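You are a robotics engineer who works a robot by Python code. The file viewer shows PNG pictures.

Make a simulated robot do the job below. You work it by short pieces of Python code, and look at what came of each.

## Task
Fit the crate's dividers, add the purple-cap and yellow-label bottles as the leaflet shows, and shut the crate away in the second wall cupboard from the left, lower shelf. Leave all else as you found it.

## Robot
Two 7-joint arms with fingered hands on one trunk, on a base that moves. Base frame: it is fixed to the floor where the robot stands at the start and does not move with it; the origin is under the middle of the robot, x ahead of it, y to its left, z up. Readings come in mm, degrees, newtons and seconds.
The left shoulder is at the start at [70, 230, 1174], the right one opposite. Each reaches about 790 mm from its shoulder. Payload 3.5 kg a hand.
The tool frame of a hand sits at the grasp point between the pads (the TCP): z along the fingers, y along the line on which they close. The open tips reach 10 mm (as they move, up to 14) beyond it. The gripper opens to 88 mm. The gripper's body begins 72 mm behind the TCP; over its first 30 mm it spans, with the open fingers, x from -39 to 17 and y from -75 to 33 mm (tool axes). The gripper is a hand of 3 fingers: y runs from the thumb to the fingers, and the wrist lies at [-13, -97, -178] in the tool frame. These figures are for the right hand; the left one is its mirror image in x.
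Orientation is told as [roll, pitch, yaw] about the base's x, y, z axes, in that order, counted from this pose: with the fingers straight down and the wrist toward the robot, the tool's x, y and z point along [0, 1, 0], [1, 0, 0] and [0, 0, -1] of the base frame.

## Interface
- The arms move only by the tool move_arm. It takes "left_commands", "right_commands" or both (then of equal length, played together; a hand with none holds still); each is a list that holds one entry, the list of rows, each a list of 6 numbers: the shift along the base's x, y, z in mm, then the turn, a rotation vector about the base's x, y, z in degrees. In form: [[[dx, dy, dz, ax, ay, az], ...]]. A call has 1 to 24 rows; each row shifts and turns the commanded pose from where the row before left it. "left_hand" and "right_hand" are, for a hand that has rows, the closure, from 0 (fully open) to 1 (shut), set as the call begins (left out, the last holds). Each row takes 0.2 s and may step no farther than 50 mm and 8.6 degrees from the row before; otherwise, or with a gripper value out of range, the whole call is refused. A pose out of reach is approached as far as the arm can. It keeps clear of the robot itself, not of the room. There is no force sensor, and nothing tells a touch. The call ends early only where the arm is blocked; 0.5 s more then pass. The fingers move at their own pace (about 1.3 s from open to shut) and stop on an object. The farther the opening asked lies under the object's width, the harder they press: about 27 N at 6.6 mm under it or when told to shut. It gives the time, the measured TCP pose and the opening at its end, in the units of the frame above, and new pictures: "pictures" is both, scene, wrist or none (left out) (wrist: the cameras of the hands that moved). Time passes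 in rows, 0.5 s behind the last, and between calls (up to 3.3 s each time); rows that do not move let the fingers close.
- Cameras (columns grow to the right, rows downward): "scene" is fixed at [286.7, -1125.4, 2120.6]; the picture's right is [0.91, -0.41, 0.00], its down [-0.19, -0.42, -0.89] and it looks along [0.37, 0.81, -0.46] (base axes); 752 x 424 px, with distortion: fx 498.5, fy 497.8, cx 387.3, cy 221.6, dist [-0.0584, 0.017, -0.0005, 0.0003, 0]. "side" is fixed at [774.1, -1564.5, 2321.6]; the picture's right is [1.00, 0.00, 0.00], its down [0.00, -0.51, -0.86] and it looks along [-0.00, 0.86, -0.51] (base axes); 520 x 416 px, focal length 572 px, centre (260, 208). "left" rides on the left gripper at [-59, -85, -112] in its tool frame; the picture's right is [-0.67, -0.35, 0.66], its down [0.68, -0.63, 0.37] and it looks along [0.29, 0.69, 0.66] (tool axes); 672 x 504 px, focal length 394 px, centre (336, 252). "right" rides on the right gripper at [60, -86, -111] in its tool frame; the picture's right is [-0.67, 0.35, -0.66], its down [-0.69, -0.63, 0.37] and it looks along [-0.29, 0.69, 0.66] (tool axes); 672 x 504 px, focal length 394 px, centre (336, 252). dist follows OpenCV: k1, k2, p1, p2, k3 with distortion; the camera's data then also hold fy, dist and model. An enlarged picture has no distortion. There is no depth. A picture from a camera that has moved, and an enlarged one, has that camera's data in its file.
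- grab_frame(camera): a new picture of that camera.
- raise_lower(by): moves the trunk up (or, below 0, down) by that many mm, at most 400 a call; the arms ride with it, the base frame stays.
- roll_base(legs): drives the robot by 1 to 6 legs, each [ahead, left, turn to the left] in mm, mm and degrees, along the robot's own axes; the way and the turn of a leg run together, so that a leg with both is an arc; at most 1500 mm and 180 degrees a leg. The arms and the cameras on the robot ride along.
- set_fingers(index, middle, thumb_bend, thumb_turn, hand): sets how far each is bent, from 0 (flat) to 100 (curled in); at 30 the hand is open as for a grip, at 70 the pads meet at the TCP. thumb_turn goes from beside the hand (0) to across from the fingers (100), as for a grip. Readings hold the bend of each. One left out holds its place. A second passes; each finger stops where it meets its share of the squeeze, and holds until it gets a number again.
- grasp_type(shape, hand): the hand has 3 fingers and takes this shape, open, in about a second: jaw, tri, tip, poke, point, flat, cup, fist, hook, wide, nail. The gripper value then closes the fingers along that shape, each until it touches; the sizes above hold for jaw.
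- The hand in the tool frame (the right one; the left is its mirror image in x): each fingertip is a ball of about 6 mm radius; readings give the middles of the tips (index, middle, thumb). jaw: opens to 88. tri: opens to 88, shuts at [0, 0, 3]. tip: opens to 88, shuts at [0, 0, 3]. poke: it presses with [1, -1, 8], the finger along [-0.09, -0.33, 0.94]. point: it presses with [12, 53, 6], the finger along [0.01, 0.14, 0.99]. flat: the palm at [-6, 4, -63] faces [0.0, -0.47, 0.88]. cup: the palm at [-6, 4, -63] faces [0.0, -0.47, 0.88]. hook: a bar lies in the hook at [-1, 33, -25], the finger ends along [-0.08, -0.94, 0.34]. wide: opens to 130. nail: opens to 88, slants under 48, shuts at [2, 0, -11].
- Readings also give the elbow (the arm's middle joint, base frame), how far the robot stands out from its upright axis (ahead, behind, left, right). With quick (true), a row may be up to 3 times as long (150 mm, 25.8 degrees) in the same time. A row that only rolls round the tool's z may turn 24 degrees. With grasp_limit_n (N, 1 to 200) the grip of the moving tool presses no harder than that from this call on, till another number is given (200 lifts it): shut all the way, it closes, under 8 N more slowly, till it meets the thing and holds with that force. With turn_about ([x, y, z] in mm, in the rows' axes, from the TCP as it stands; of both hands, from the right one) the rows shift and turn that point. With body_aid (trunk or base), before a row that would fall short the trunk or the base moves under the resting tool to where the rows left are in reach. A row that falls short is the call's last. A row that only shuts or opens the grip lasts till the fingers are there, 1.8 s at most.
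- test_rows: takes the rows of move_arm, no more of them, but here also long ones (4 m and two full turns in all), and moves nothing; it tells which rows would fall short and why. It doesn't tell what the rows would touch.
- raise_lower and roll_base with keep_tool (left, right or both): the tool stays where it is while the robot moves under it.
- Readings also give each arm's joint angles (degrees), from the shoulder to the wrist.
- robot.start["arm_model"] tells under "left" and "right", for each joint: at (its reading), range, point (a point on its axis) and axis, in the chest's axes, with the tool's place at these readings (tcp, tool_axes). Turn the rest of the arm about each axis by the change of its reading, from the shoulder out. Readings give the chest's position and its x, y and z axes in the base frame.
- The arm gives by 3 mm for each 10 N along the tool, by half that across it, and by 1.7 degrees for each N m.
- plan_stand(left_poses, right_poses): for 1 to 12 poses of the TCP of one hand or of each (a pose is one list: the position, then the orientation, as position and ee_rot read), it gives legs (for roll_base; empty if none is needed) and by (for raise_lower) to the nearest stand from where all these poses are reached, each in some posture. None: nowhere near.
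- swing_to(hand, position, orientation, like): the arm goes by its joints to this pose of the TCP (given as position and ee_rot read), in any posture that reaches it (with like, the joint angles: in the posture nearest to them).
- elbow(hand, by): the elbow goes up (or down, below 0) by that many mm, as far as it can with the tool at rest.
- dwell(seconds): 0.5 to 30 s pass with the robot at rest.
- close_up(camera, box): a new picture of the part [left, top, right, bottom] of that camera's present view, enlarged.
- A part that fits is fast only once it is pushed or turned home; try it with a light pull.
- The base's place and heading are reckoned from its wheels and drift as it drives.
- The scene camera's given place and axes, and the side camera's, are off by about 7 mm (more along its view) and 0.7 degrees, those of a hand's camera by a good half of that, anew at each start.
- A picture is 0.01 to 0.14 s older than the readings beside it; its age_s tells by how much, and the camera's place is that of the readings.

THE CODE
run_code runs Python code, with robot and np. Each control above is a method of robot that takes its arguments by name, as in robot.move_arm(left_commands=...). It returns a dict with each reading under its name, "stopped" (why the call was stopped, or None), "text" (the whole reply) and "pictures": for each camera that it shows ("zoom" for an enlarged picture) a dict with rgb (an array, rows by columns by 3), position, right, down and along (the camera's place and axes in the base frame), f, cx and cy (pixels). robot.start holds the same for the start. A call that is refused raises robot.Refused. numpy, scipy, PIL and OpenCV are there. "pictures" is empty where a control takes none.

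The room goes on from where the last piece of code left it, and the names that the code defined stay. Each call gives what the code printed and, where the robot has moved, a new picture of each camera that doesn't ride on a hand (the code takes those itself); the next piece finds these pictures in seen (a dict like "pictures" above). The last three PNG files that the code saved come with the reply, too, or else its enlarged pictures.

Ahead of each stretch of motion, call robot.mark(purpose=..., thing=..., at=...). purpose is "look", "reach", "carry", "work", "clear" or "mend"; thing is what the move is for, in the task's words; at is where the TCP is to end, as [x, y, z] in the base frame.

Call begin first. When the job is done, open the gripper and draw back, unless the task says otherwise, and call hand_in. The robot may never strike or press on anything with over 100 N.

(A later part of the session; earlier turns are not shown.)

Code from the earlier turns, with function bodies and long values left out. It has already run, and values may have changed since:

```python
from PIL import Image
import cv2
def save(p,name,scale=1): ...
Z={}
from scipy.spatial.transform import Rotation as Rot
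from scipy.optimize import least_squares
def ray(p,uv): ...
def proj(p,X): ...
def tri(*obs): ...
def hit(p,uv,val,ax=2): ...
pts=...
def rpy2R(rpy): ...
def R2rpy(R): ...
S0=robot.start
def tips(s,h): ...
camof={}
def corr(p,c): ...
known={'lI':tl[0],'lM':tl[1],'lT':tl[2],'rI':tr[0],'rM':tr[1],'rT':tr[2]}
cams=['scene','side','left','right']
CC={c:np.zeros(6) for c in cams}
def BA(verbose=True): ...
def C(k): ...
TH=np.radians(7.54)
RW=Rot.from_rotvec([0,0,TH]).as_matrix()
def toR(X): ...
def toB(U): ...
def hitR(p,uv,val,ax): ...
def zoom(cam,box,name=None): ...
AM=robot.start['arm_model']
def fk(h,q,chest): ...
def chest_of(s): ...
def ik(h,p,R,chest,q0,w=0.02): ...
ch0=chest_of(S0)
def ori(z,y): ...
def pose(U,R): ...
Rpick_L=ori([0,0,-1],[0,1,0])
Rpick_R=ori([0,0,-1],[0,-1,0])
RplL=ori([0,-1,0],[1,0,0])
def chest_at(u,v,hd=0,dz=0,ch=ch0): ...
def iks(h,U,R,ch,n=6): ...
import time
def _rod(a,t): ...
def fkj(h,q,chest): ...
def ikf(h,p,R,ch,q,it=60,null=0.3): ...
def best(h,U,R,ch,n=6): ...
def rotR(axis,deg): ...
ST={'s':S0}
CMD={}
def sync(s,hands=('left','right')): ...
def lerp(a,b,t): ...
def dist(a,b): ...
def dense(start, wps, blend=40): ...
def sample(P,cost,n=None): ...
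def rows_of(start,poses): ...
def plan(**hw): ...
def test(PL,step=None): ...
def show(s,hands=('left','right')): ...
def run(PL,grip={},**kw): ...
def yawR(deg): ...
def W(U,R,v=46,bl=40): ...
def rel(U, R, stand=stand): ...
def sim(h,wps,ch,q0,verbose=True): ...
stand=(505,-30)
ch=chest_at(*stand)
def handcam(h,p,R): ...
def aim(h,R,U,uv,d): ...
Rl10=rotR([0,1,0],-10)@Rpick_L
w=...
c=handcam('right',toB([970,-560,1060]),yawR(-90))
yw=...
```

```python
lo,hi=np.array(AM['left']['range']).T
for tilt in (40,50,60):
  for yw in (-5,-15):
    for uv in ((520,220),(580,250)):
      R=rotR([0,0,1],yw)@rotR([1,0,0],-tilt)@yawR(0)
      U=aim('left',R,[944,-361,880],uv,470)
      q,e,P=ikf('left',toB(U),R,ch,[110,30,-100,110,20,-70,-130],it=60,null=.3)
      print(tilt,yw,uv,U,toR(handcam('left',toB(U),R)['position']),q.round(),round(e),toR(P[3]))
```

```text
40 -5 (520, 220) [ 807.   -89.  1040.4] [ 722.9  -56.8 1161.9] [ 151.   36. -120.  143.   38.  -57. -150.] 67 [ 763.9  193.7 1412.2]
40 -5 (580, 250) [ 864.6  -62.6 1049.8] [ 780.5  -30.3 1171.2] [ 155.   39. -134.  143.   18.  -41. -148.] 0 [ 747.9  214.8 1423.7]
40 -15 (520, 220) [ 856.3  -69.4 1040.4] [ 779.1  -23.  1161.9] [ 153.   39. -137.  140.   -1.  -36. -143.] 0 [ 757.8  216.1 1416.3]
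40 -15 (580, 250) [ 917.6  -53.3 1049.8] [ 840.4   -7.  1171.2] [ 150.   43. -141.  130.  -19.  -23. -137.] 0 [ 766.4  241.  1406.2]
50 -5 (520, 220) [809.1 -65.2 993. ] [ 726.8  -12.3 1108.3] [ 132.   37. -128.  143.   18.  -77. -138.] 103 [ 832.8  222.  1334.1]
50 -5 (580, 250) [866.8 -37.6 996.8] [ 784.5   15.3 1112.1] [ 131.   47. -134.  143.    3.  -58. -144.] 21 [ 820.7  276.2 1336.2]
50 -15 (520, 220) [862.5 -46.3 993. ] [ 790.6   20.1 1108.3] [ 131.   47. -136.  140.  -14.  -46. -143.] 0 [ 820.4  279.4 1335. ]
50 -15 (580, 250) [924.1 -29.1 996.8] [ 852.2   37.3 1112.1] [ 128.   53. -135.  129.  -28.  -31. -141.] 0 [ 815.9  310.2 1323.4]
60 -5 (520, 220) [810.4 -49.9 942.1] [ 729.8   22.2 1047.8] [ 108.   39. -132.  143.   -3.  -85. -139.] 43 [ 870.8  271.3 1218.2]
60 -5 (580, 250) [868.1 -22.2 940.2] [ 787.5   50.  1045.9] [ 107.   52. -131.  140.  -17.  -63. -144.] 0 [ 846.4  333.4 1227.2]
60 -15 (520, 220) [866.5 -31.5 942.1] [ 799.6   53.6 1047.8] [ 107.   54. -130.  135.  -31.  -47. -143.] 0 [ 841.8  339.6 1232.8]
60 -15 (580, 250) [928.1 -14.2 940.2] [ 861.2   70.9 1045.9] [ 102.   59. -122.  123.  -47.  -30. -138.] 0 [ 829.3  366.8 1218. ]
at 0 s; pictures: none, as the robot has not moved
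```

```python
b=rel([965,-560,1060],yawR(-90),stand);a=rel([925,-110,1080],yawR(-55),stand)
q,e,P=ikf('right',b[0],b[1],ch0,[110,95,-105,92,-144,112,-110],it=20,null=0);print(q,e)
robot.mark(purpose='reach',thing='long divider',at=[float(x) for x in b[0]])
s=robot.swing_to(hand='right',position=[float(x) for x in b[0]],orientation=[float(x) for x in R2rpy(b[1])],like=[float(x) for x in q])
print(s['text']);sync(s,['right'])
PL=plan(left=[(a[0],a[1],46)])
if test(PL):
    robot.mark(purpose='reach',thing='purple-cap bottles',at=[float(x) for x in a[0]])
    s=run(PL);print(s['text'])
```

```text
[ 112.7   95.9 -105.5   98.1 -145.8  118.  -109.5] 5.043484516966405e-13
t: 5.6
left_position: [516.4, 260.4, 1421.8]
left_ee_rot: [0.0, 0.1, 0.1]
left_finger_gap: 87.7
left_shape: jaw
left_bend: [30.0, 30.0, 30.0, 97.0]
left_fingertips: [[-4.9, 49.5, 2.1], [8.6, 50.2, 3.1], [-0.3, -49.6, 1.4]]
left_joint angles: [135.3, 60.5, -63.8, 53.6, 138.5, -137.9, 76.2]
left_elbow: [256.9, 359.1, 1372.1]
right_position: [461.2, -527.5, 1060.8]
right_ee_rot: [0.3, 0.0, -89.9]
right_finger_gap: 87.8
right_shape: jaw
right_bend: [30.0, 30.0, 30.0, 97.0]
right_fingertips: [[4.8, 49.0, 2.0], [-8.4, 49.6, 2.7], [0.2, -50.0, 0.8]]
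right_joint angles: [113.2, 96.9, -105.6, 99.1, -146.1, 118.3, -109.4]
right_elbow: [163.4, -503.8, 1263.8]
trunk travel left (down, up): [-225.0, 230.0]
robot x, y, heading: [-2.8, 0.3, 0.3]
stands out: [580.0, 250.0, 424.0, 591.0]
chest position: [15.5, -0.8, 1147.8]
chest axes: [[0.9898, 0.0001, -0.1423], [0.0, 1.0, 0.0007], [0.1423, -0.0007, 0.9898]]
12 rows: every row is in reach
left fingertips at the last pose, as now bent (base frame): [[439.0, -121.0, 1080.0], [451.0, -114.0, 1079.0], [386.0, -37.0, 1080.0]]
left at [ 402.1 -131.8 1082. ] z [ 0. -0. -1.] y [ 0.46 -0.89  0.  ] gap 87.5 err [-1.7 -0.4  2. ] q [95.6, 35.4, -56.3, 110.8, 101.1, -90.9, 68.6] elbow [ 405.8  237.5 1187.5]
t: 9.2
left_position: [415.9, -77.9, 1082.0]
left_ee_rot: [0.0, -0.2, -54.8]
left_finger_gap: 87.5
left_shape: jaw
left_bend: [30.0, 30.0, 30.0, 97.0]
left_fingertips: [[-4.9, 49.5, 2.1], [8.6, 50.2, 3.1], [-0.3, -49.6, 1.4]]
left_joint angles: [95.6, 35.4, -56.3, 110.8, 101.1, -90.9, 68.6]
left_elbow: [371.1, 288.7, 1187.5]
right_position: [461.1, -527.6, 1060.5]
right_ee_rot: [0.2, 0.0, -89.9]
right_finger_gap: 87.8
right_shape: jaw
right_bend: [30.0, 30.0, 30.0, 97.0]
right_fingertips: [[4.8, 49.0, 2.0], [-8.4, 49.6, 2.7], [0.2, -50.0, 0.8]]
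right_joint angles: [113.1, 96.7, -105.6, 99.2, -146.1, 118.2, -109.2]
right_elbow: [164.9, -500.4, 1263.7]
left joints allow a turn about the tool's z of: [90.0, -110.0]
trunk travel left (down, up): [-225.0, 230.0]
robot x, y, heading: [-2.8, 0.3, 0.3]
stands out: [536.0, 250.0, 346.0, 591.0]
chest position: [15.4, -2.0, 1149.3]
chest axes: [[0.99, 0.0002, -0.1412], [0.0, 1.0, 0.0014], [0.1412, -0.0014, 0.99]]
at 9 s; pictures: scene, side
```

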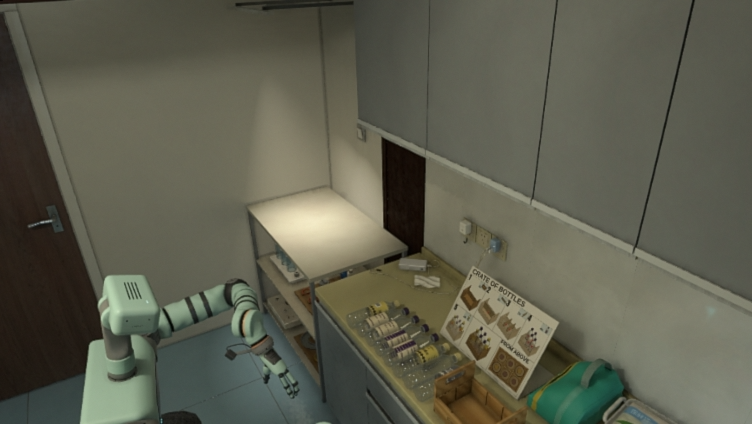

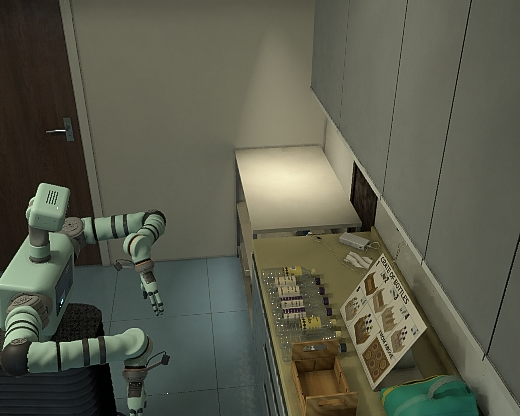

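```python
def grab(cam,name):
    p=robot.grab_frame(camera=cam)['pictures'][cam];Z[name]=p;camof[name]=cam;return p
save(grab('left','L1'),'l.png',1.3);save(grab('right','R1'),'r.png',1.3)
```

```text
at 9 s; pictures: l.png, r.png
```

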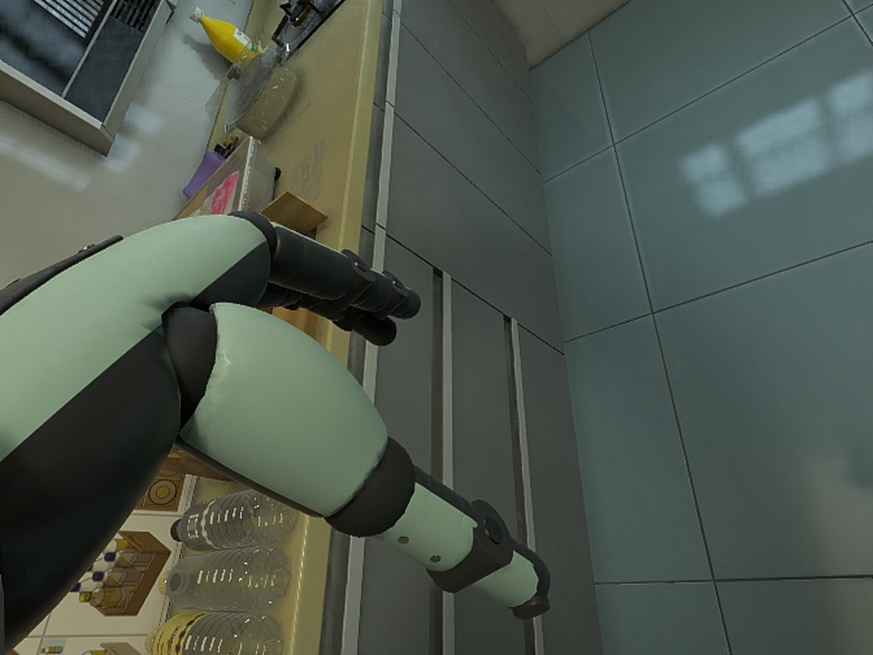

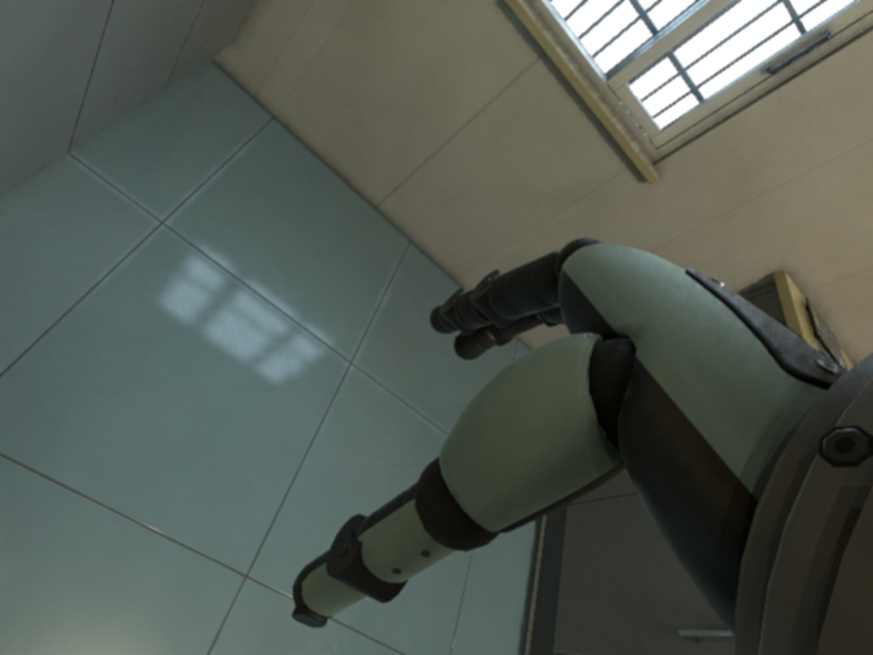

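```python
zoom('scene',[372,296,462,346],'sc_b1');zoom('scene',[390,326,480,376],'sc_b2');zoom('side',[262,262,348,331],'si_b1');
```

```text
at 9 s; pictures: 051_zoom.png, 052_zoom.png, 053_zoom.png
```

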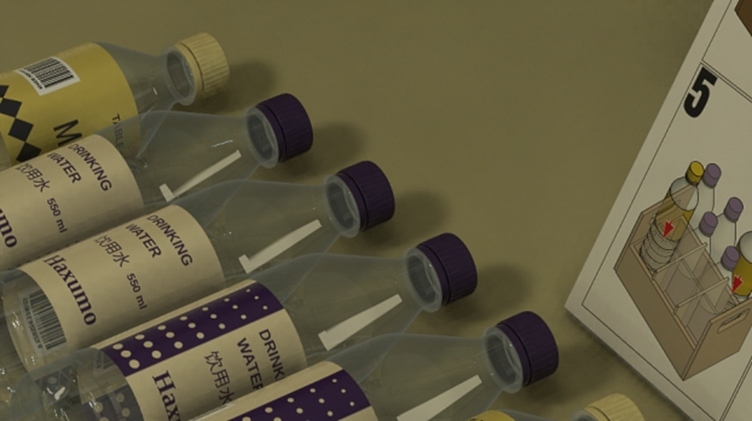

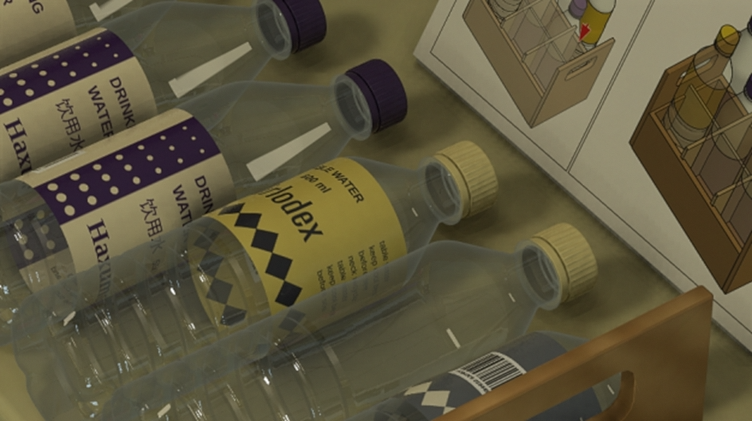

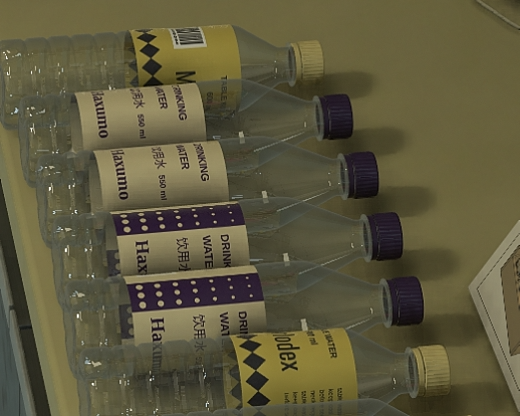

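```python
def leg_to(u,v,hd=0):
    x,y,h=ST['s']['robot x, y, heading'];T=toB([u,v,0])[:2]-[x,y];dth=np.degrees(TH)+hd-h
    a=np.radians(h+dth/2);k=1/np.sinc(np.radians(dth)/2/np.pi)
    return [float(k*(T[0]*np.cos(a)+T[1]*np.sin(a))),float(k*(-T[0]*np.sin(a)+T[1]*np.cos(a))),float(dth)]
lg=leg_to(*stand);print(lg)
robot.mark(purpose='reach',thing='long divider',at=[float(x) for x in toB([965,-560,1060])])
s=robot.roll_base(legs=[lg]);sync(s);print(s['text']);show(s)
save(grab('left','L2'),'l.png',1.3);save(grab('right','R2'),'r.png',1.3)
```

```text
[508.9980768569327, 1.4552502740545403, 7.24]
t: 12.8
left_position: [941.6, 9.5, 1080.6]
left_ee_rot: [-0.2, -0.1, -47.4]
left_finger_gap: 87.5
left_shape: jaw
left_bend: [30.0, 30.0, 30.0, 97.0]
left_fingertips: [[-4.9, 49.5, 2.1], [8.6, 50.2, 3.1], [-0.3, -49.6, 1.4]]
left_joint angles: [95.6, 35.4, -56.3, 110.7, 101.1, -90.9, 68.6]
left_elbow: [847.4, 367.6, 1182.2]
right_position: [1044.3, -430.2, 1060.0]
right_ee_rot: [0.0, 0.2, -82.2]
right_finger_gap: 87.8
right_shape: jaw
right_bend: [30.0, 30.0, 30.0, 97.0]
right_fingertips: [[4.8, 49.0, 2.0], [-8.4, 49.6, 2.7], [0.2, -50.0, 0.8]]
right_joint angles: [113.0, 96.6, -105.7, 99.0, -146.0, 118.3, -109.3]
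right_elbow: [747.7, -446.9, 1269.6]
trunk travel left (down, up): [-226.0, 228.0]
robot x, y, heading: [518.7, 28.0, 7.4]
stands out: [538.0, 265.0, 346.0, 591.0]
chest position: [533.3, 32.0, 1149.1]
chest axes: [[0.9813, 0.1293, -0.1422], [-0.1304, 0.9915, 0.0016], [0.1412, 0.017, 0.9898]]
left at [ 934.7 -114.1 1080.6] z [-0. -0. -1.] y [ 0.57 -0.82  0.  ] gap 87.5 err [0. 0. 0.] q [95.6, 35.4, -56.3, 110.7, 101.1, -90.9, 68.6] elbow [ 888.3  253.2 1182.2]
right at [ 978.8 -563.5 1060. ] z [-0.  0. -1.] y [ 0. -1. -0.] gap 87.8 err [0. 0. 0.] q [113.0, 96.6, -105.7, 99.0, -146.0, 118.3, -109.3] elbow [ 682.6 -541.1 1269.6]
at 13 s; pictures: scene, side, l.png, r.png
```

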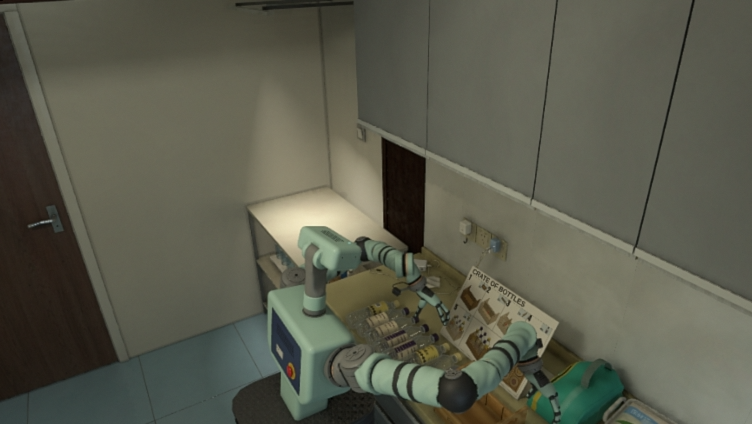

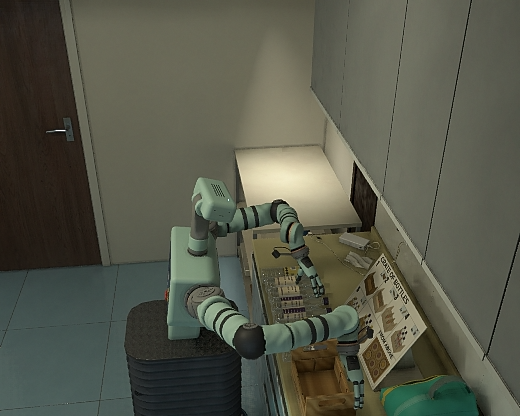

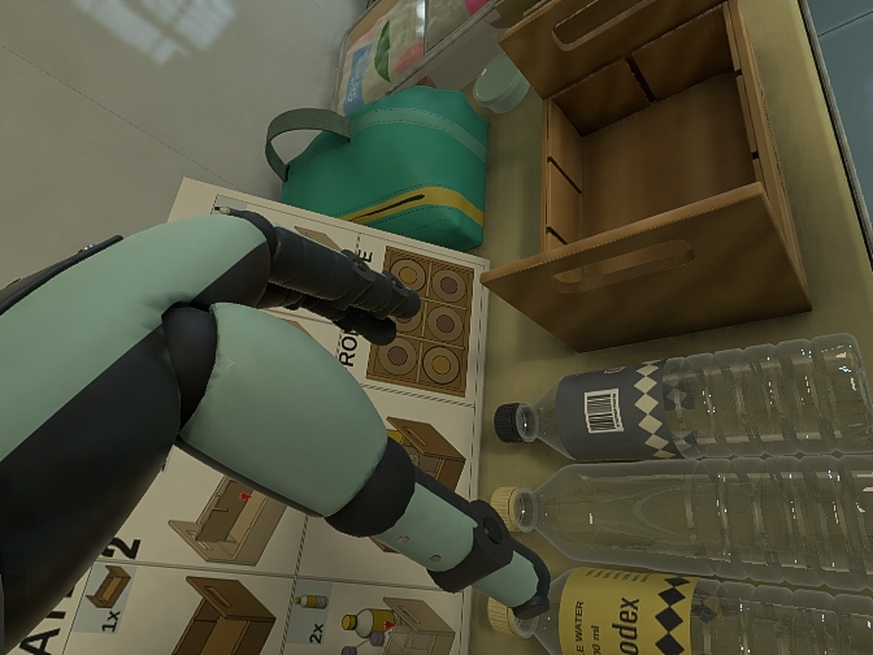

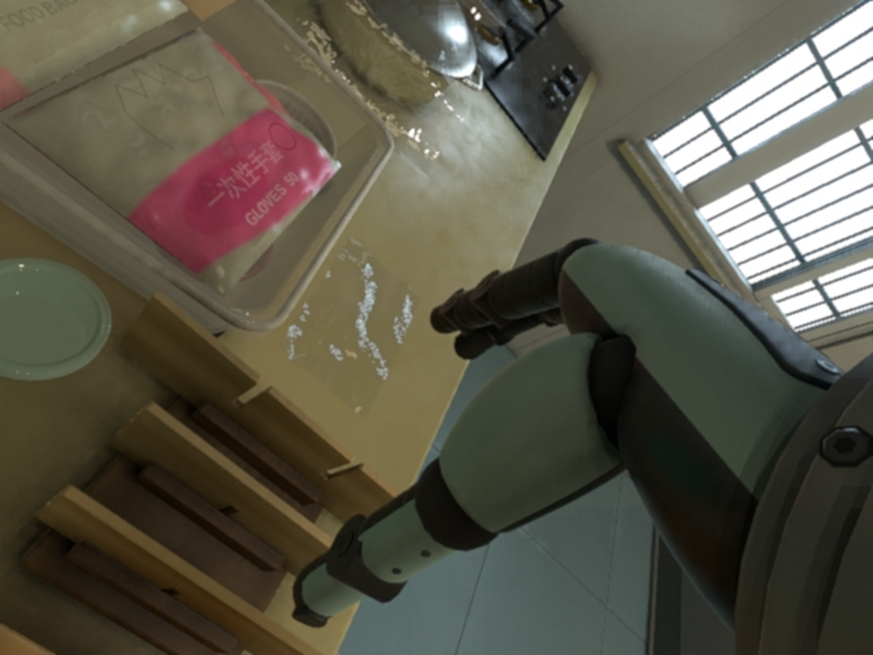

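```python
zoom('left',[360,0,640,210],'l2_a');zoom('left',[400,0,600,150],'l2_b');zoom('left',[350,130,650,355],'l2_c');
```

```text
at 13 s; pictures: 058_zoom.png, 059_zoom.png, 060_zoom.png
```

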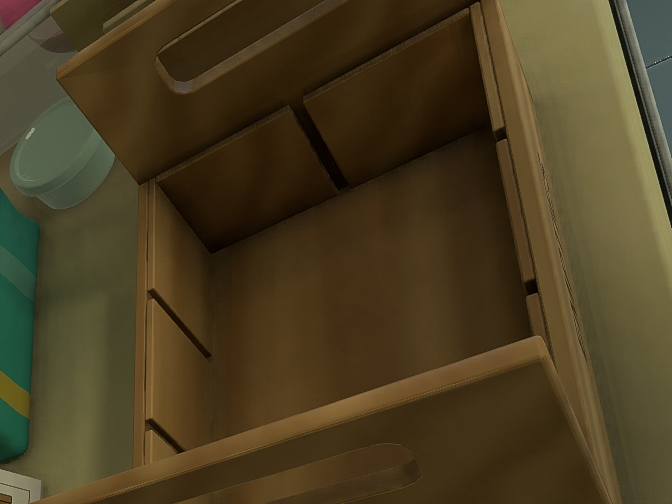

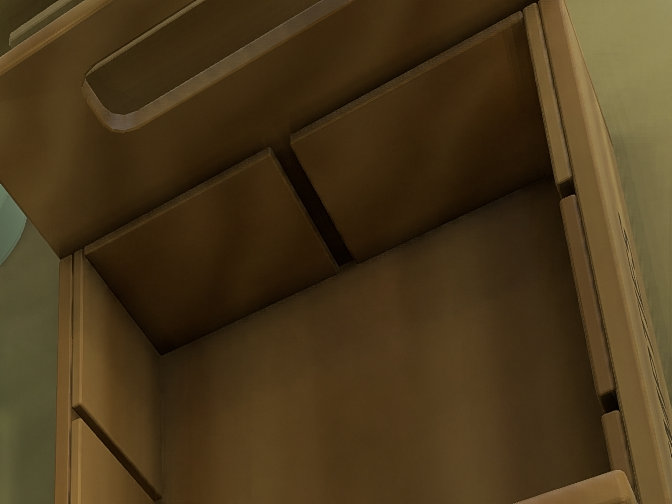

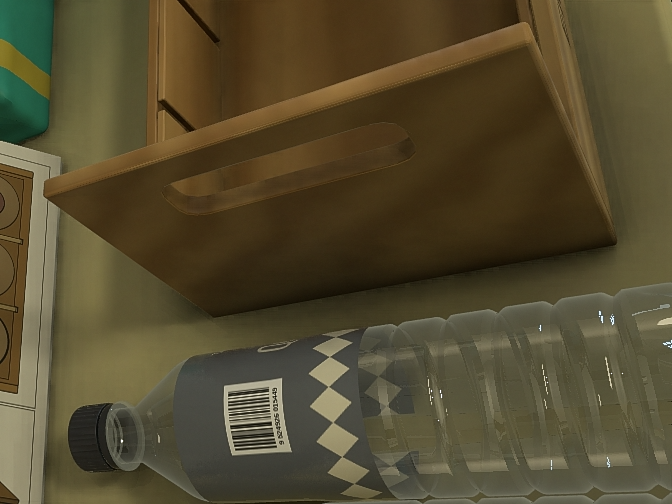

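```python
zoom('right',[70,210,250,345],'r2_a');zoom('right',[160,300,320,420],'r2_b');zoom('right',[0,300,272,504],'r2_c');
```

```text
at 13 s; pictures: 061_zoom.png, 062_zoom.png, 063_zoom.png
```

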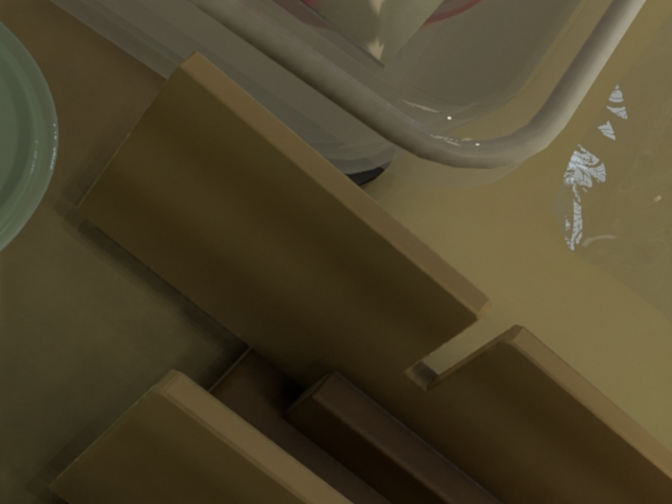

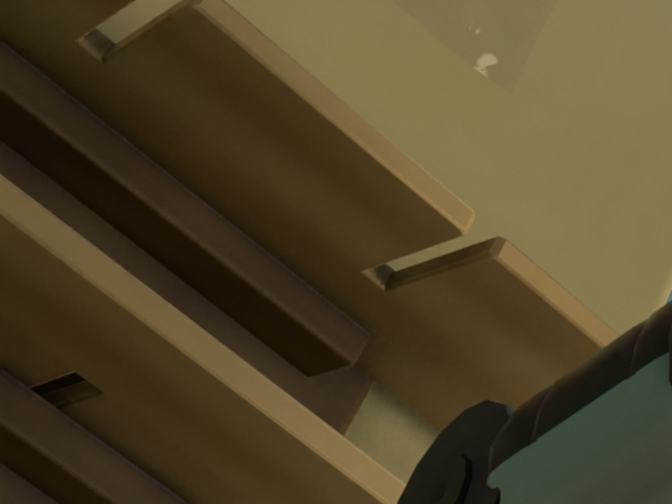

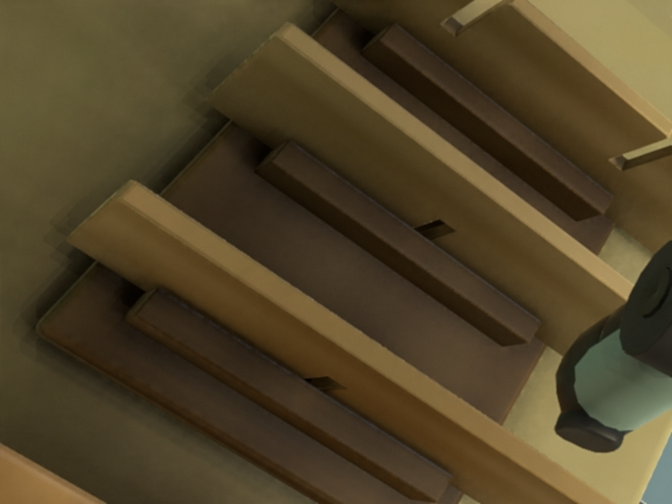

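```python
ep={k:0 for k in Z}
for k in ['L2','R2','l2_a','l2_b','l2_c','r2_a','r2_b','r2_c']: ep[k]=1
EP={0:np.zeros(3),1:np.zeros(3)};EPc={0:np.zeros(2),1:np.array([518.,-40.])};CUR=[1]
def Etf(e,x=None):
    # readings (base frame, epoch e) -> room:  A@p+b
    x=EP[e] if x is None else x
    c,s=np.cos(np.radians(x[2])),np.sin(np.radians(x[2]));Rz=np.array([[c,-s,0],[s,c,0],[0,0,1]]);o=np.r_[EPc[e],0]
    return Rz@RW.T, o-Rz@o+[x[0],x[1],0]
def camR(p,cc,A,b):
    q=corr(p,cc)
    q['position']=A@q['position']+b
    for k in('right','down','along'): q[k]=A@q[k]
    return q
def C(k): return camR(Z[k],CC[camof[k]],*Etf(ep[k]))
def zoom(cam,box,name=None):
    z=robot.close_up(camera=cam,box=[int(b) for b in box])['pictures']['zoom']
    if name: Z[name]=z;camof[name]=cam;ep[name]=CUR[0] if cam in('left','right') else 0
    return z
def grab(cam,name):
    p=robot.grab_frame(camera=cam)['pictures'][cam];Z[name]=p;camof[name]=cam;ep[name]=CUR[0] if cam in('left','right') else 0;return p
knownR={k:v@RW for k,v in known.items()}
G=dict(cu=944,cv=-361,cyaw=0,z0=821,a=81.5,b=120.5,te=9,ai=70,bi=107,He=138,Hs=70,hf=8,vg=36,
  Lu=970,Lv=-622,Lyaw=0,Ltilt=0,Au=966,Av=-531,Ayaw=0,Atilt=0,Bu=966,Bv=-577,Byaw=0,Btilt=0,zd=830,LL=111,SL=74,H=62,t=2.2,sw=3.5,sd=32)
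def crp(g,x,y,z):
    c,s=np.cos(np.radians(g['cyaw'])),np.sin(np.radians(g['cyaw']));return np.array([g['cu']+c*x-s*y,g['cv']+s*x+c*y,g['z0']+z])
def dvp(g,n,x,y,z):
    y=y+z*np.radians(g[n+'tilt']);c,s=np.cos(np.radians(g[n+'yaw'])),np.sin(np.radians(g[n+'yaw']));return np.array([g[n+'u']+c*x-s*y,g[n+'v']+s*x+c*y,g['zd']+z])
MOD={
'LtfO':lambda g:crp(g,-g['a'],g['b'],g['He']),'LtbO':lambda g:crp(g,g['a'],g['b'],g['He']),'LbfO':lambda g:crp(g,-g['a'],g['b'],0),'LbbO':lambda g:crp(g,g['a'],g['b'],0),
'LtfI':lambda g:crp(g,-g['a'],g['b']-g['te'],g['He']),'LtbI':lambda g:crp(g,g['a'],g['b']-g['te'],g['He']),
'RtbI':lambda g:crp(g,g['a'],-g['b']+g['te'],g['He']),'RtfI':lambda g:crp(g,-g['a'],-g['b']+g['te'],g['He']),'RbfO':lambda g:crp(g,-g['a'],-g['b'],0),
'gRt':lambda g:crp(g,0,-g['bi'],g['Hs']),'gRb':lambda g:crp(g,0,-g['bi'],g['hf']),'gLt':lambda g:crp(g,0,g['bi'],g['Hs']),'gLb':lambda g:crp(g,0,g['bi'],g['hf']),
'gB1t':lambda g:crp(g,g['ai'],-g['vg'],g['Hs']),'gB1b':lambda g:crp(g,g['ai'],-g['vg'],g['hf']),'gB2t':lambda g:crp(g,g['ai'],g['vg'],g['Hs']),'gB2b':lambda g:crp(g,g['ai'],g['vg'],g['hf']),
'gF1t':lambda g:crp(g,-g['ai'],-g['vg'],g['Hs']),'gF2t':lambda g:crp(g,-g['ai'],g['vg'],g['Hs']),
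'fBR':lambda g:crp(g,g['ai'],-g['bi'],g['hf']),'fBL':lambda g:crp(g,g['ai'],g['bi'],g['hf']),'tBR':lambda g:crp(g,g['ai'],-g['bi'],g['Hs']),'tBL':lambda g:crp(g,g['ai'],g['bi'],g['Hs']),
'LbtL':lambda g:dvp(g,'L',g['LL'],g['t'],g['H']),'LbtR':lambda g:dvp(g,'L',g['LL'],-g['t'],g['H']),'LbbL':lambda g:dvp(g,'L',g['LL'],g['t'],0),'LfbL':lambda g:dvp(g,'L',-g['LL'],g['t'],0),
'Ls1a':lambda g:dvp(g,'L',g['vg']+g['sw'],g['t'],g['H']),'Ls1b':lambda g:dvp(g,'L',g['vg']-g['sw'],g['t'],g['H']),'Ls2a':lambda g:dvp(g,'L',-g['vg']+g['sw'],g['t'],g['H']),'Ls2b':lambda g:dvp(g,'L',-g['vg']-g['sw'],g['t'],g['H']),
'Ls1d':lambda g:dvp(g,'L',g['vg'],g['t'],g['H']-g['sd']),'Ls2d':lambda g:dvp(g,'L',-g['vg'],g['t'],g['H']-g['sd'])}
for n in 'AB':
    MOD[n+'btL']=lambda g,n=n:dvp(g,n,g['SL'],g['t'],g['H']);MOD[n+'btR']=lambda g,n=n:dvp(g,n,g['SL'],-g['t'],g['H']);MOD[n+'bbL']=lambda g,n=n:dvp(g,n,g['SL'],g['t'],0)
    MOD[n+'ftL']=lambda g,n=n:dvp(g,n,-g['SL'],g['t'],g['H']);MOD[n+'fbL']=lambda g,n=n:dvp(g,n,-g['SL'],g['t'],0);MOD[n+'sl']=lambda g,n=n:dvp(g,n,0,g['t'],g['sd'])
def add(n,*o): pts.setdefault(n,[]).extend(o)
add('LtfO',('l2_c',(530,40)));add('LtbO',('l2_c',(45,198)));add('LbfO',('l2_c',(617,243)));add('LbbO',('l2_c',(213,317)),('l_crate',(187,362)))
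add('LtfI',('l2_c',(527,22)),('l_crate',(467,203)));add('LtbI',('l2_c',(44,183)),('l_crate',(107,144)));add('RtbI',('l2_a',(56,77)));add('RbfO',('r_crate',(369,478)))
add('gRt',('l2_b',(281,147)),('r_crate',(442,366)));add('gRb',('l2_b',(347,264)),('r_crate',(398.5,384.5)))
add('gLt',('sc_crate',(196,227)),('si_crate',(199.5,140.5)));add('gLb',('sc_crate',(193.5,293)),('si_crate',(196,197.5)))
add('gB1t',('l2_b',(83,411)),('sc_crate',(444.5,329)),('r_crate',(403,236)));add('gB1b',('r_crate',(360.5,268)),('l2_a',(211,358)))
add('gB2t',('l2_a',(152,424)),('sc_crate',(361.5,250.5)),('r_crate',(328,172.5)),('l_crate',(296,119)));add('gB2b',('sc_crate',(352,316)),('r_crate',(286.5,206)))
add('gF1t',('l2_b',(560,191)),('si_crate',(142,311)));add('gF2t',('l2_b',(602,405)),('si_crate',(121,227)))
add('fBR',('l2_b',(161,355)));add('fBL',('sc_crate',(276,248)),('si_crate',(291,191)));add('tBR',('l2_b',(85,256)));add('tBL',('sc_crate',(282,184)))
add('LbtL',('r2_a',(181,66)));add('LbtR',('r2_a',(197,52)));add('LbbL',('r2_a',(79,208)));add('LfbL',('r_div',(295,455)))
add('Ls1a',('r2_a',(477,318)));add('Ls1b',('r2_a',(505,343)));add('Ls2a',('r2_b',(465,233)));add('Ls2b',('r2_b',(493,255)));add('Ls1d',('r2_a',(415,381)));add('Ls2d',('r2_b',(374,281)),('r_div',(361,339)))
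add('BbtL',('r2_c',(276,34)),('r2_a',(157,385)));add('BbtR',('r2_c',(290,21)),('r2_a',(175,369)));add('BbbL',('r2_c',(208,97)),('r2_a',(51,483)));add('Bsl',('r2_c',(449.5,225)),('r_div',(324,251)));add('BftL',('r_div',(339,329)));add('BfbL',('r_div',(252,362)))
add('AbtL',('r2_c',(119,192)));add('AbtR',('r2_c',(134,179)));add('AbbL',('r2_c',(66,238)));add('Asl',('r2_c',(338,382.5)));add('AftL',('r_div',(278,286)));add('AfbL',('r_div',(196,321)))
add('leafBR',('l2_c',(61,156)))
FP={}
def BA(verbose=True,fix=()):
    free=[k for k in pts if k not in MOD];gk=[k for k in G if k not in fix];es=[e for e in EP if e>0]
    for k in free:
        if k not in FP: FP[k]=knownR[k] if k in knownR else tri(*[(C(c),uv) for c,uv in pts[k]])[0]
    by={}
    for k in pts:
        for c,uv in pts[k]: by.setdefault(c,[]).append((k,uv))
    n1=24+3*len(es);n2=n1+len(gk);g0=dict(G)
    def res(x,show=False):
        cc={c:x[6*i:6*i+6] for i,c in enumerate(cams)};E={0:Etf(0)};r=[]
        for i,e in enumerate(es): E[e]=Etf(e,x[24+3*i:27+3*i]);r+=list(x[24+3*i:27+3*i]/[30,30,3])
        g=dict(G);g.update(zip(gk,x[n1:n2]));X=dict(zip(free,x[n2:].reshape(-1,3)))
        for k in gk: r.append((g[k]-(0 if 'tilt' in k else g0[k]))/(1 if 'tilt' in k else 30))
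        for k in MOD:
            if k in pts: X[k]=MOD[k](g)
        for c in cams: r+=list(cc[c]/(np.array([5,5,9,.5,.5,.5]) if c in('scene','side') else np.array([4,4,4,.35,.35,.35])))
        for k in knownR: r+=list((X[k]-knownR[k])/0.6)
        for c,o in by.items():
            q=camR(Z[c],cc[camof[c]],*E[ep[c]]);P=np.array([X[k] for k,_ in o]);d=np.linalg.norm(P-q['position'],axis=1)
            e=proj(q,P)-np.array([uv for _,uv in o]);sig=np.hypot(1.8,0.45*q['f']/d)
            r+=list((e/sig[:,None]).ravel())
            if show:
                for (k,_),ee,ss in zip(o,e,sig):
                    if np.linalg.norm(ee/ss)>2: print('  big',k,c,ee)
        return np.array(r)
    x0=np.r_[np.concatenate([CC[c] for c in cams]),np.concatenate([EP[e] for e in es]),[G[k] for k in gk],np.concatenate([FP[k] for k in free])]
    s=least_squares(res,x0,loss='soft_l1',f_scale=1.5,x_scale='jac',max_nfev=25)
    for i,c in enumerate(cams): CC[c]=s.x[6*i:6*i+6]
    for i,e in enumerate(es): EP[e]=s.x[24+3*i:27+3*i]
    G.update(zip(gk,s.x[n1:n2]));FP.update(zip(free,s.x[n2:].reshape(-1,3)))
    res(s.x,True)
    if verbose:
        for c in cams: print(c,np.array2string(CC[c],precision=2))
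        print({e:np.round(EP[e],2).tolist() for e in EP});print({k:round(float(v),1) for k,v in G.items()})
t=time.time();BA();print(time.time()-t)
```

```text
big gRt r_crate [ 2.1 -6.2]
scene [-0.25  1.22  5.2  -0.13 -0.28  0.74]
side [-0.19 -2.3   2.93  0.1   0.22 -0.12]
left [ 3.73  2.32  1.72 -0.15 -0.   -0.03]
right [ 6.09 -3.84 -5.85  0.08  0.08 -0.09]
{0: [0.0, 0.0, 0.0], 1: [0.45, 0.78, 0.15]}
{'cu': 943.5, 'cv': -360.1, 'cyaw': 0.3, 'z0': 821.6, 'a': 80.7, 'b': 119.4, 'te': 6.3, 'ai': 71.5, 'bi': 108.0, 'He': 138.0, 'Hs': 64.4, 'hf': 7.5, 'vg': 36.9, 'Lu': 963.0, 'Lv': -625.0, 'Lyaw': 0.9, 'Ltilt': -0.1, 'Au': 961.3, 'Av': -528.8, 'Ayaw': 0.3, 'Atilt': -0.8, 'Bu': 962.1, 'Bv': -577.0, 'Byaw': 0.3, 'Btilt': -0.1, 'zd': 832.5, 'LL': 111.1, 'SL': 74.7, 'H': 75.3, 't': 2.0, 'sw': 3.6, 'sd': 38.7}
9.003056764602661
at 13 s; pictures: none, as the robot has not moved
```

```python
def box_edges(f,xs,ys,zs):
    E=[]
    for y in ys:
        for z in zs:E.append((f(xs[0],y,z),f(xs[1],y,z)))
    for x in xs:
        for z in zs:E.append((f(x,ys[0],z),f(x,ys[1],z)))
    for x in xs:
        for y in ys:E.append((f(x,y,zs[0]),f(x,y,zs[1])))
    return E
def crate_edges(g=None):
    g=g or G;f=lambda x,y,z:crp(g,x,y,z);E=[]
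    for s in(1,-1): E+=box_edges(f,(-g['a'],g['a']),(s*g['b'],s*(g['b']-g['te'])),(0,g['He']))
    E+=box_edges(f,(-g['ai'],g['ai']),(-g['bi'],g['bi']),(g['hf'],g['Hs']))
    for s in(1,-1):
        E.append((f(0,s*g['bi'],g['hf']),f(0,s*g['bi'],g['Hs'])))
        for s2 in(1,-1):E.append((f(s2*g['ai'],s*g['vg'],g['hf']),f(s2*g['ai'],s*g['vg'],g['Hs'])))
    return E
def div_edges(n):
    L=G['LL'] if n=='L' else G['SL'];return box_edges(lambda x,y,z:dvp(G,n,x,y,z),(-L,L),(-G['t'],G['t']),(0,G['H']))
def overlay(k,E,name,scale=1.5,P=(),gain=1.5):
    c=C(k);im=cv2.resize(np.clip(Z[k]['rgb'].astype(float)*gain,0,255).astype(np.uint8),None,fx=scale,fy=scale,interpolation=cv2.INTER_CUBIC)
    for a,b in E:
        if min((a-c['position'])@c['along'],(b-c['position'])@c['along'])<10: continue
        u=(proj(c,[a,b])*scale-0.5)*16
        cv2.line(im,tuple(int(x) for x in u[0]),tuple(int(x) for x in u[1]),(0,255,255),1,cv2.LINE_AA,4)
    for p in P:
        u=proj(c,p)[0]*scale;cv2.circle(im,(int(u[0]),int(u[1])),3,(255,0,0),-1)
    Image.fromarray(im).save(name)
overlay('l2_a',crate_edges(),'a.png');overlay('R2',div_edges('L')+div_edges('A')+div_edges('B'),'b.png',2);overlay('r_div',crate_edges()+div_edges('L')+div_edges('A')+div_edges('B'),'c.png')
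```

```text
at 13 s; pictures: a.png, b.png, c.png
```

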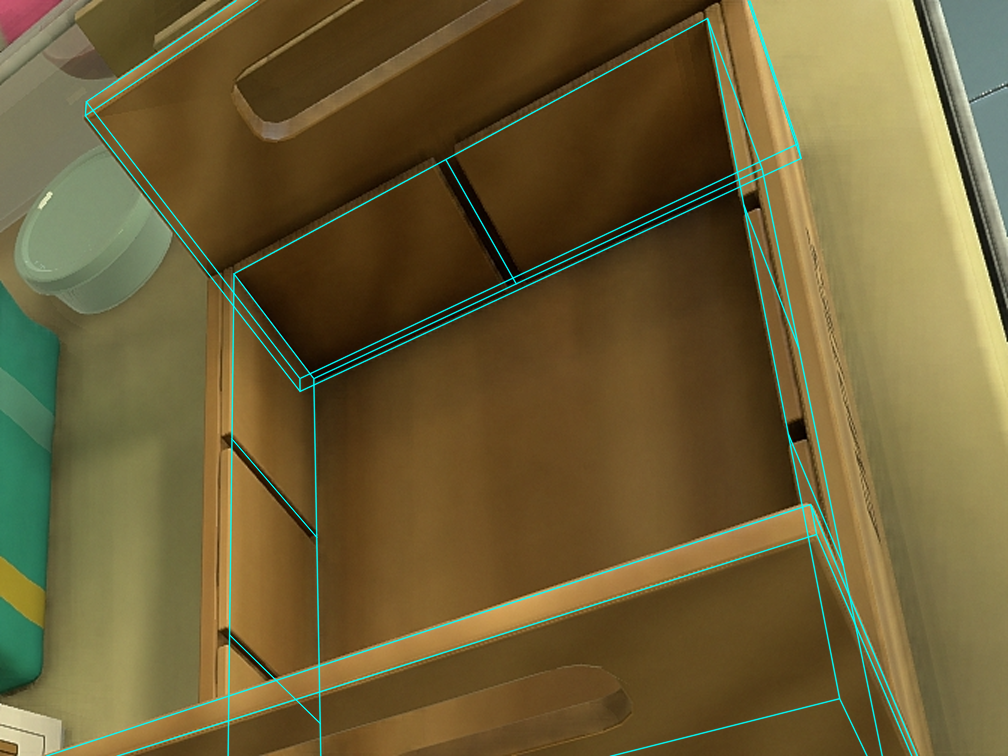

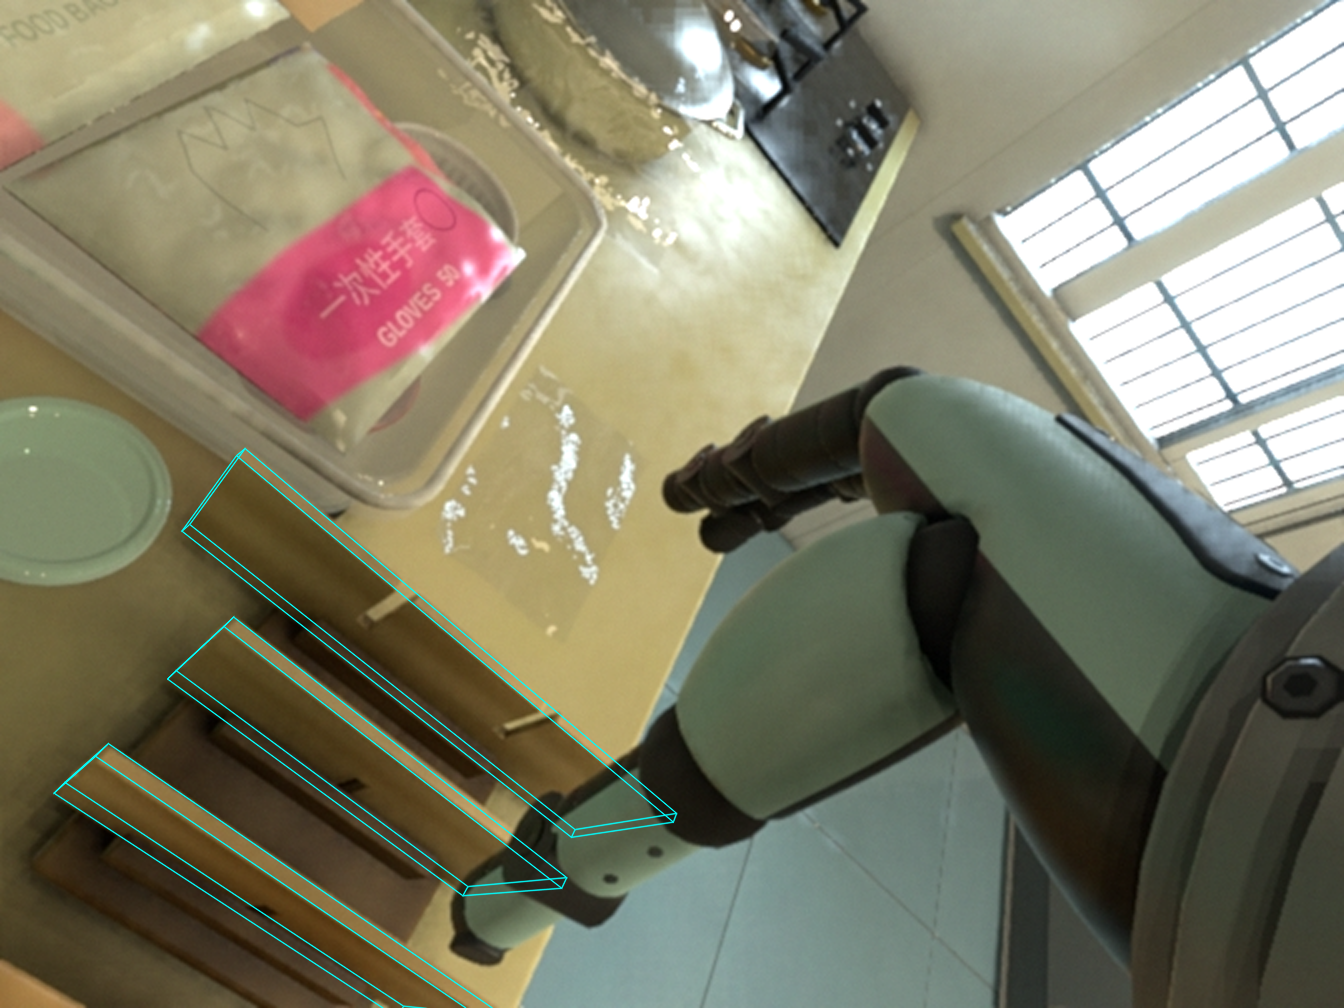

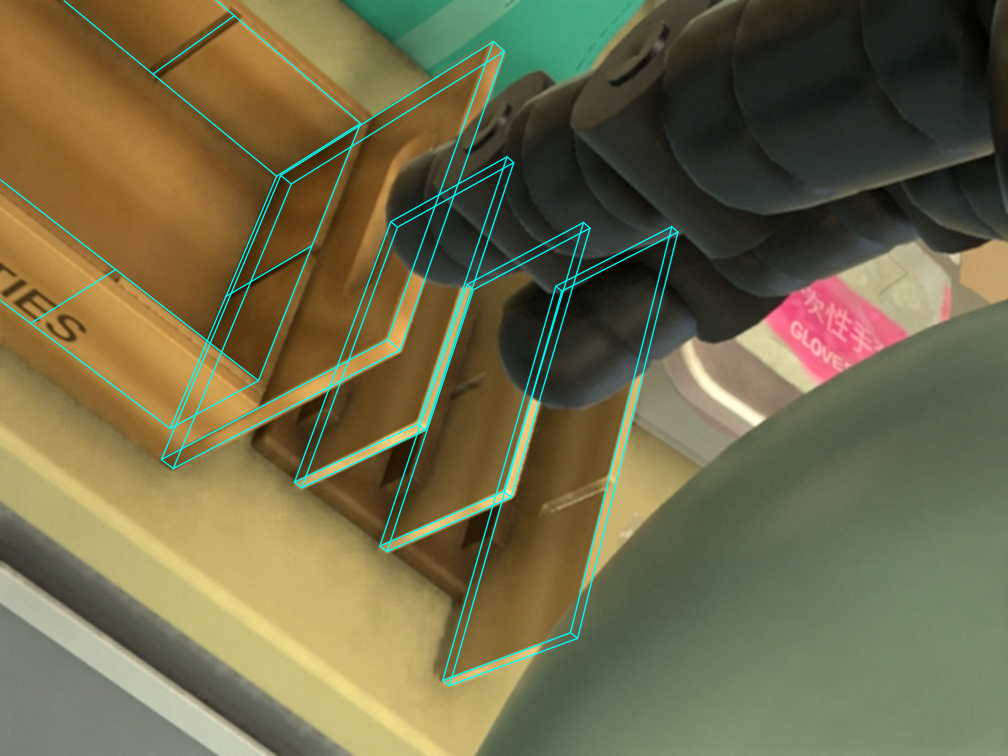

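```python
def toR(X):
    A,b=Etf(CUR[0]);return np.array(X,float)@A.T+b
def toB(U):
    A,b=Etf(CUR[0]);return (np.array(U,float)-b)@A
def Rb(R): return Etf(CUR[0])[0].T@R
def Rr(R): return Etf(CUR[0])[0]@R
def ori(z,y):
    z=np.array(z,float);z/=np.linalg.norm(z);y=np.array(y,float);y-=z*(y@z);y/=np.linalg.norm(y)
    return np.stack([np.cross(y,z),y,z],1)
def rot(axis,deg): return Rot.from_rotvec(np.array(axis,float)/np.linalg.norm(axis)*np.radians(deg)).as_matrix()
UX,UY,UZ=np.eye(3)
def yawR(deg): return rot(UZ,deg)@ori([0,0,-1],[1,0,0])
def W(U,R,v=46,bl=40): return (toB(U),Rb(R),v,bl)
def now(h,s=None):
    s=s or ST['s'];return toR(s[h+'_position']),Rr(rpy2R(s[h+'_ee_rot']))
def cmd(h): return toR(CMD[h][0]),Rr(CMD[h][1])
def show(s,hands=('left','right')):
    for h in hands:
        p,R=now(h,s);c,Rc=cmd(h)
        print(h,'at',p,'z',np.array2string(R[:,2],precision=3),'y',np.array2string(R[:,1],precision=3),'gap',s[h+'_finger_gap'],'err',p-c,np.degrees(Rot.from_matrix(R@Rc.T).as_rotvec()),'\n   q',s[h+'_joint angles'],'elbow',toR(s[h+'_elbow']),'tips',s[h+'_fingertips'],'bend',s[h+'_bend'])
    if s.get('stopped'): print('STOPPED',s['stopped'],s['text'][:600])
def mark(p,t,U): robot.mark(purpose=p,thing=t,at=[float(x) for x in np.round(toB(U),1)])
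def gap(mm): return 1-mm/88
RL=yawR(-90+0.6)
PL=plan(right=[W([963,-624.5,975],RL,40),W([963,-625,930],RL,25)])
if test(PL):
    mark('reach','long divider',[963,-625,888])
    s=run(PL,{'right':gap(26)})
    grab('right','R3');overlay('R3',div_edges('L')+div_edges('B'),'a.png',1.5,gain=1.2)
```

```text
6 rows: every row is in reach
right fingertips at the last pose, as now bent (base frame): [[1045.0, -543.0, 928.0], [1031.0, -546.0, 927.0], [1026.0, -446.0, 929.0]]
right at [ 958.2 -624.5  930.6] z [ 0.002  0.004 -1.   ] y [ 0.007 -1.    -0.003] gap 25.2 err [-4.8  0.5  0.6] [ 0.2 -0.1 -0.2] 
   q [92.4, 97.2, -107.0, 95.5, -139.3, 89.6, -91.6] elbow [ 680.3 -548.1 1231.7] tips [[4.9, 16.2, 2.8], [-8.6, 18.6, 1.7], [1.6, -15.0, 1.0]] bend [61.0, 60.0, 59.0, 100.0]
at 14 s; pictures: scene, side, a.png
```

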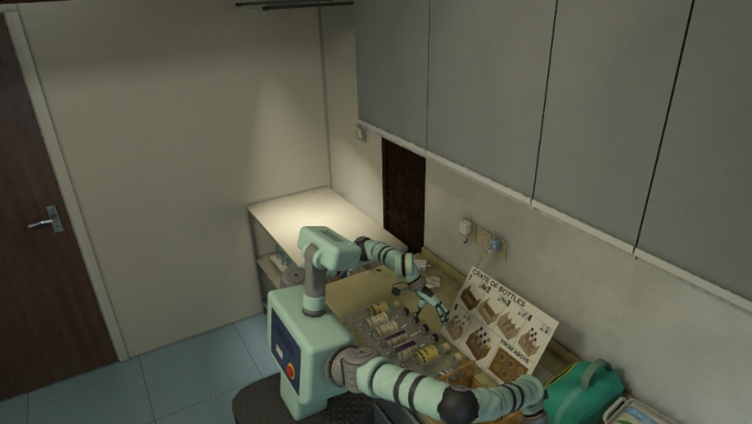

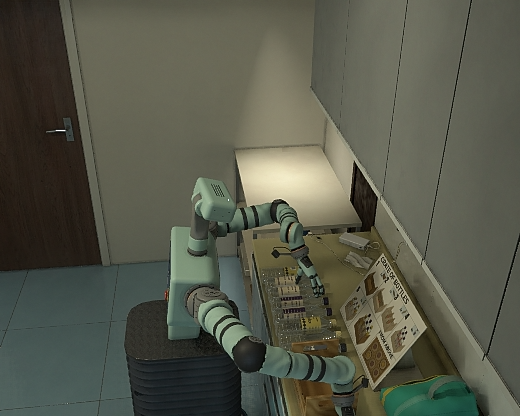

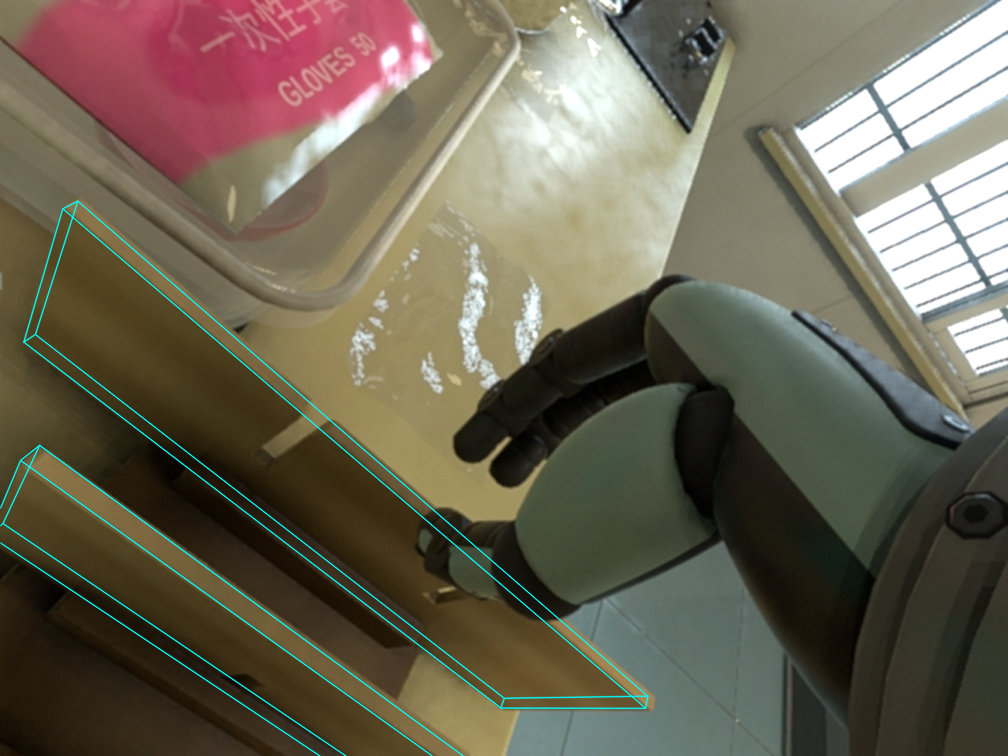

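```python
zoom('right',[0,115,160,235],'r3_a');zoom('right',[270,370,450,504],'r3_b')
sync(ST['s'],['right'])
PL=plan(right=[W([963,-625,888],RL,22)])
s=run(PL)
s=robot.move_arm(right_commands=[[[0]*6]],right_hand=1.0);ST['s']=s;show(s,['right'])
grab('right','R4');overlay('R4',div_edges('L')+div_edges('B'),'a.png',1.5,gain=1.2)
save(Z['r3_a'],'b.png');save(Z['r3_b'],'c.png')
```

```text
right at [ 966.5 -623.9  889.7] z [ 0.    -0.003 -1.   ] y [ 0.011 -1.     0.003] gap 24.9 err [3.5 1.1 1.7] [-0.2 -0.   0. ] 
   q [86.6, 92.4, -107.2, 91.9, -138.7, 83.6, -85.7] elbow [ 704.6 -545.2 1216.5] tips [[5.1, 18.9, 3.1], [-9.5, 18.6, 2.5], [-0.4, -18.7, 2.2]] bend [58.0, 58.0, 59.0, 100.0]
right at [ 966.2 -624.   889.8] z [ 0.002 -0.005 -1.   ] y [ 0.011 -1.     0.005] gap 0.2 err [3.2 1.  1.8] [-0.3 -0.1  0. ] 
   q [86.6, 92.5, -107.2, 92.0, -138.7, 83.6, -85.7] elbow [ 706.  -545.6 1216.1] tips [[6.6, 4.6, 2.8], [-5.5, 5.5, 4.1], [0.7, -6.1, 2.0]] bend [70.0, 70.0, 70.0, 100.0]
at 17 s; pictures: scene, side, a.png, b.png, c.png
```

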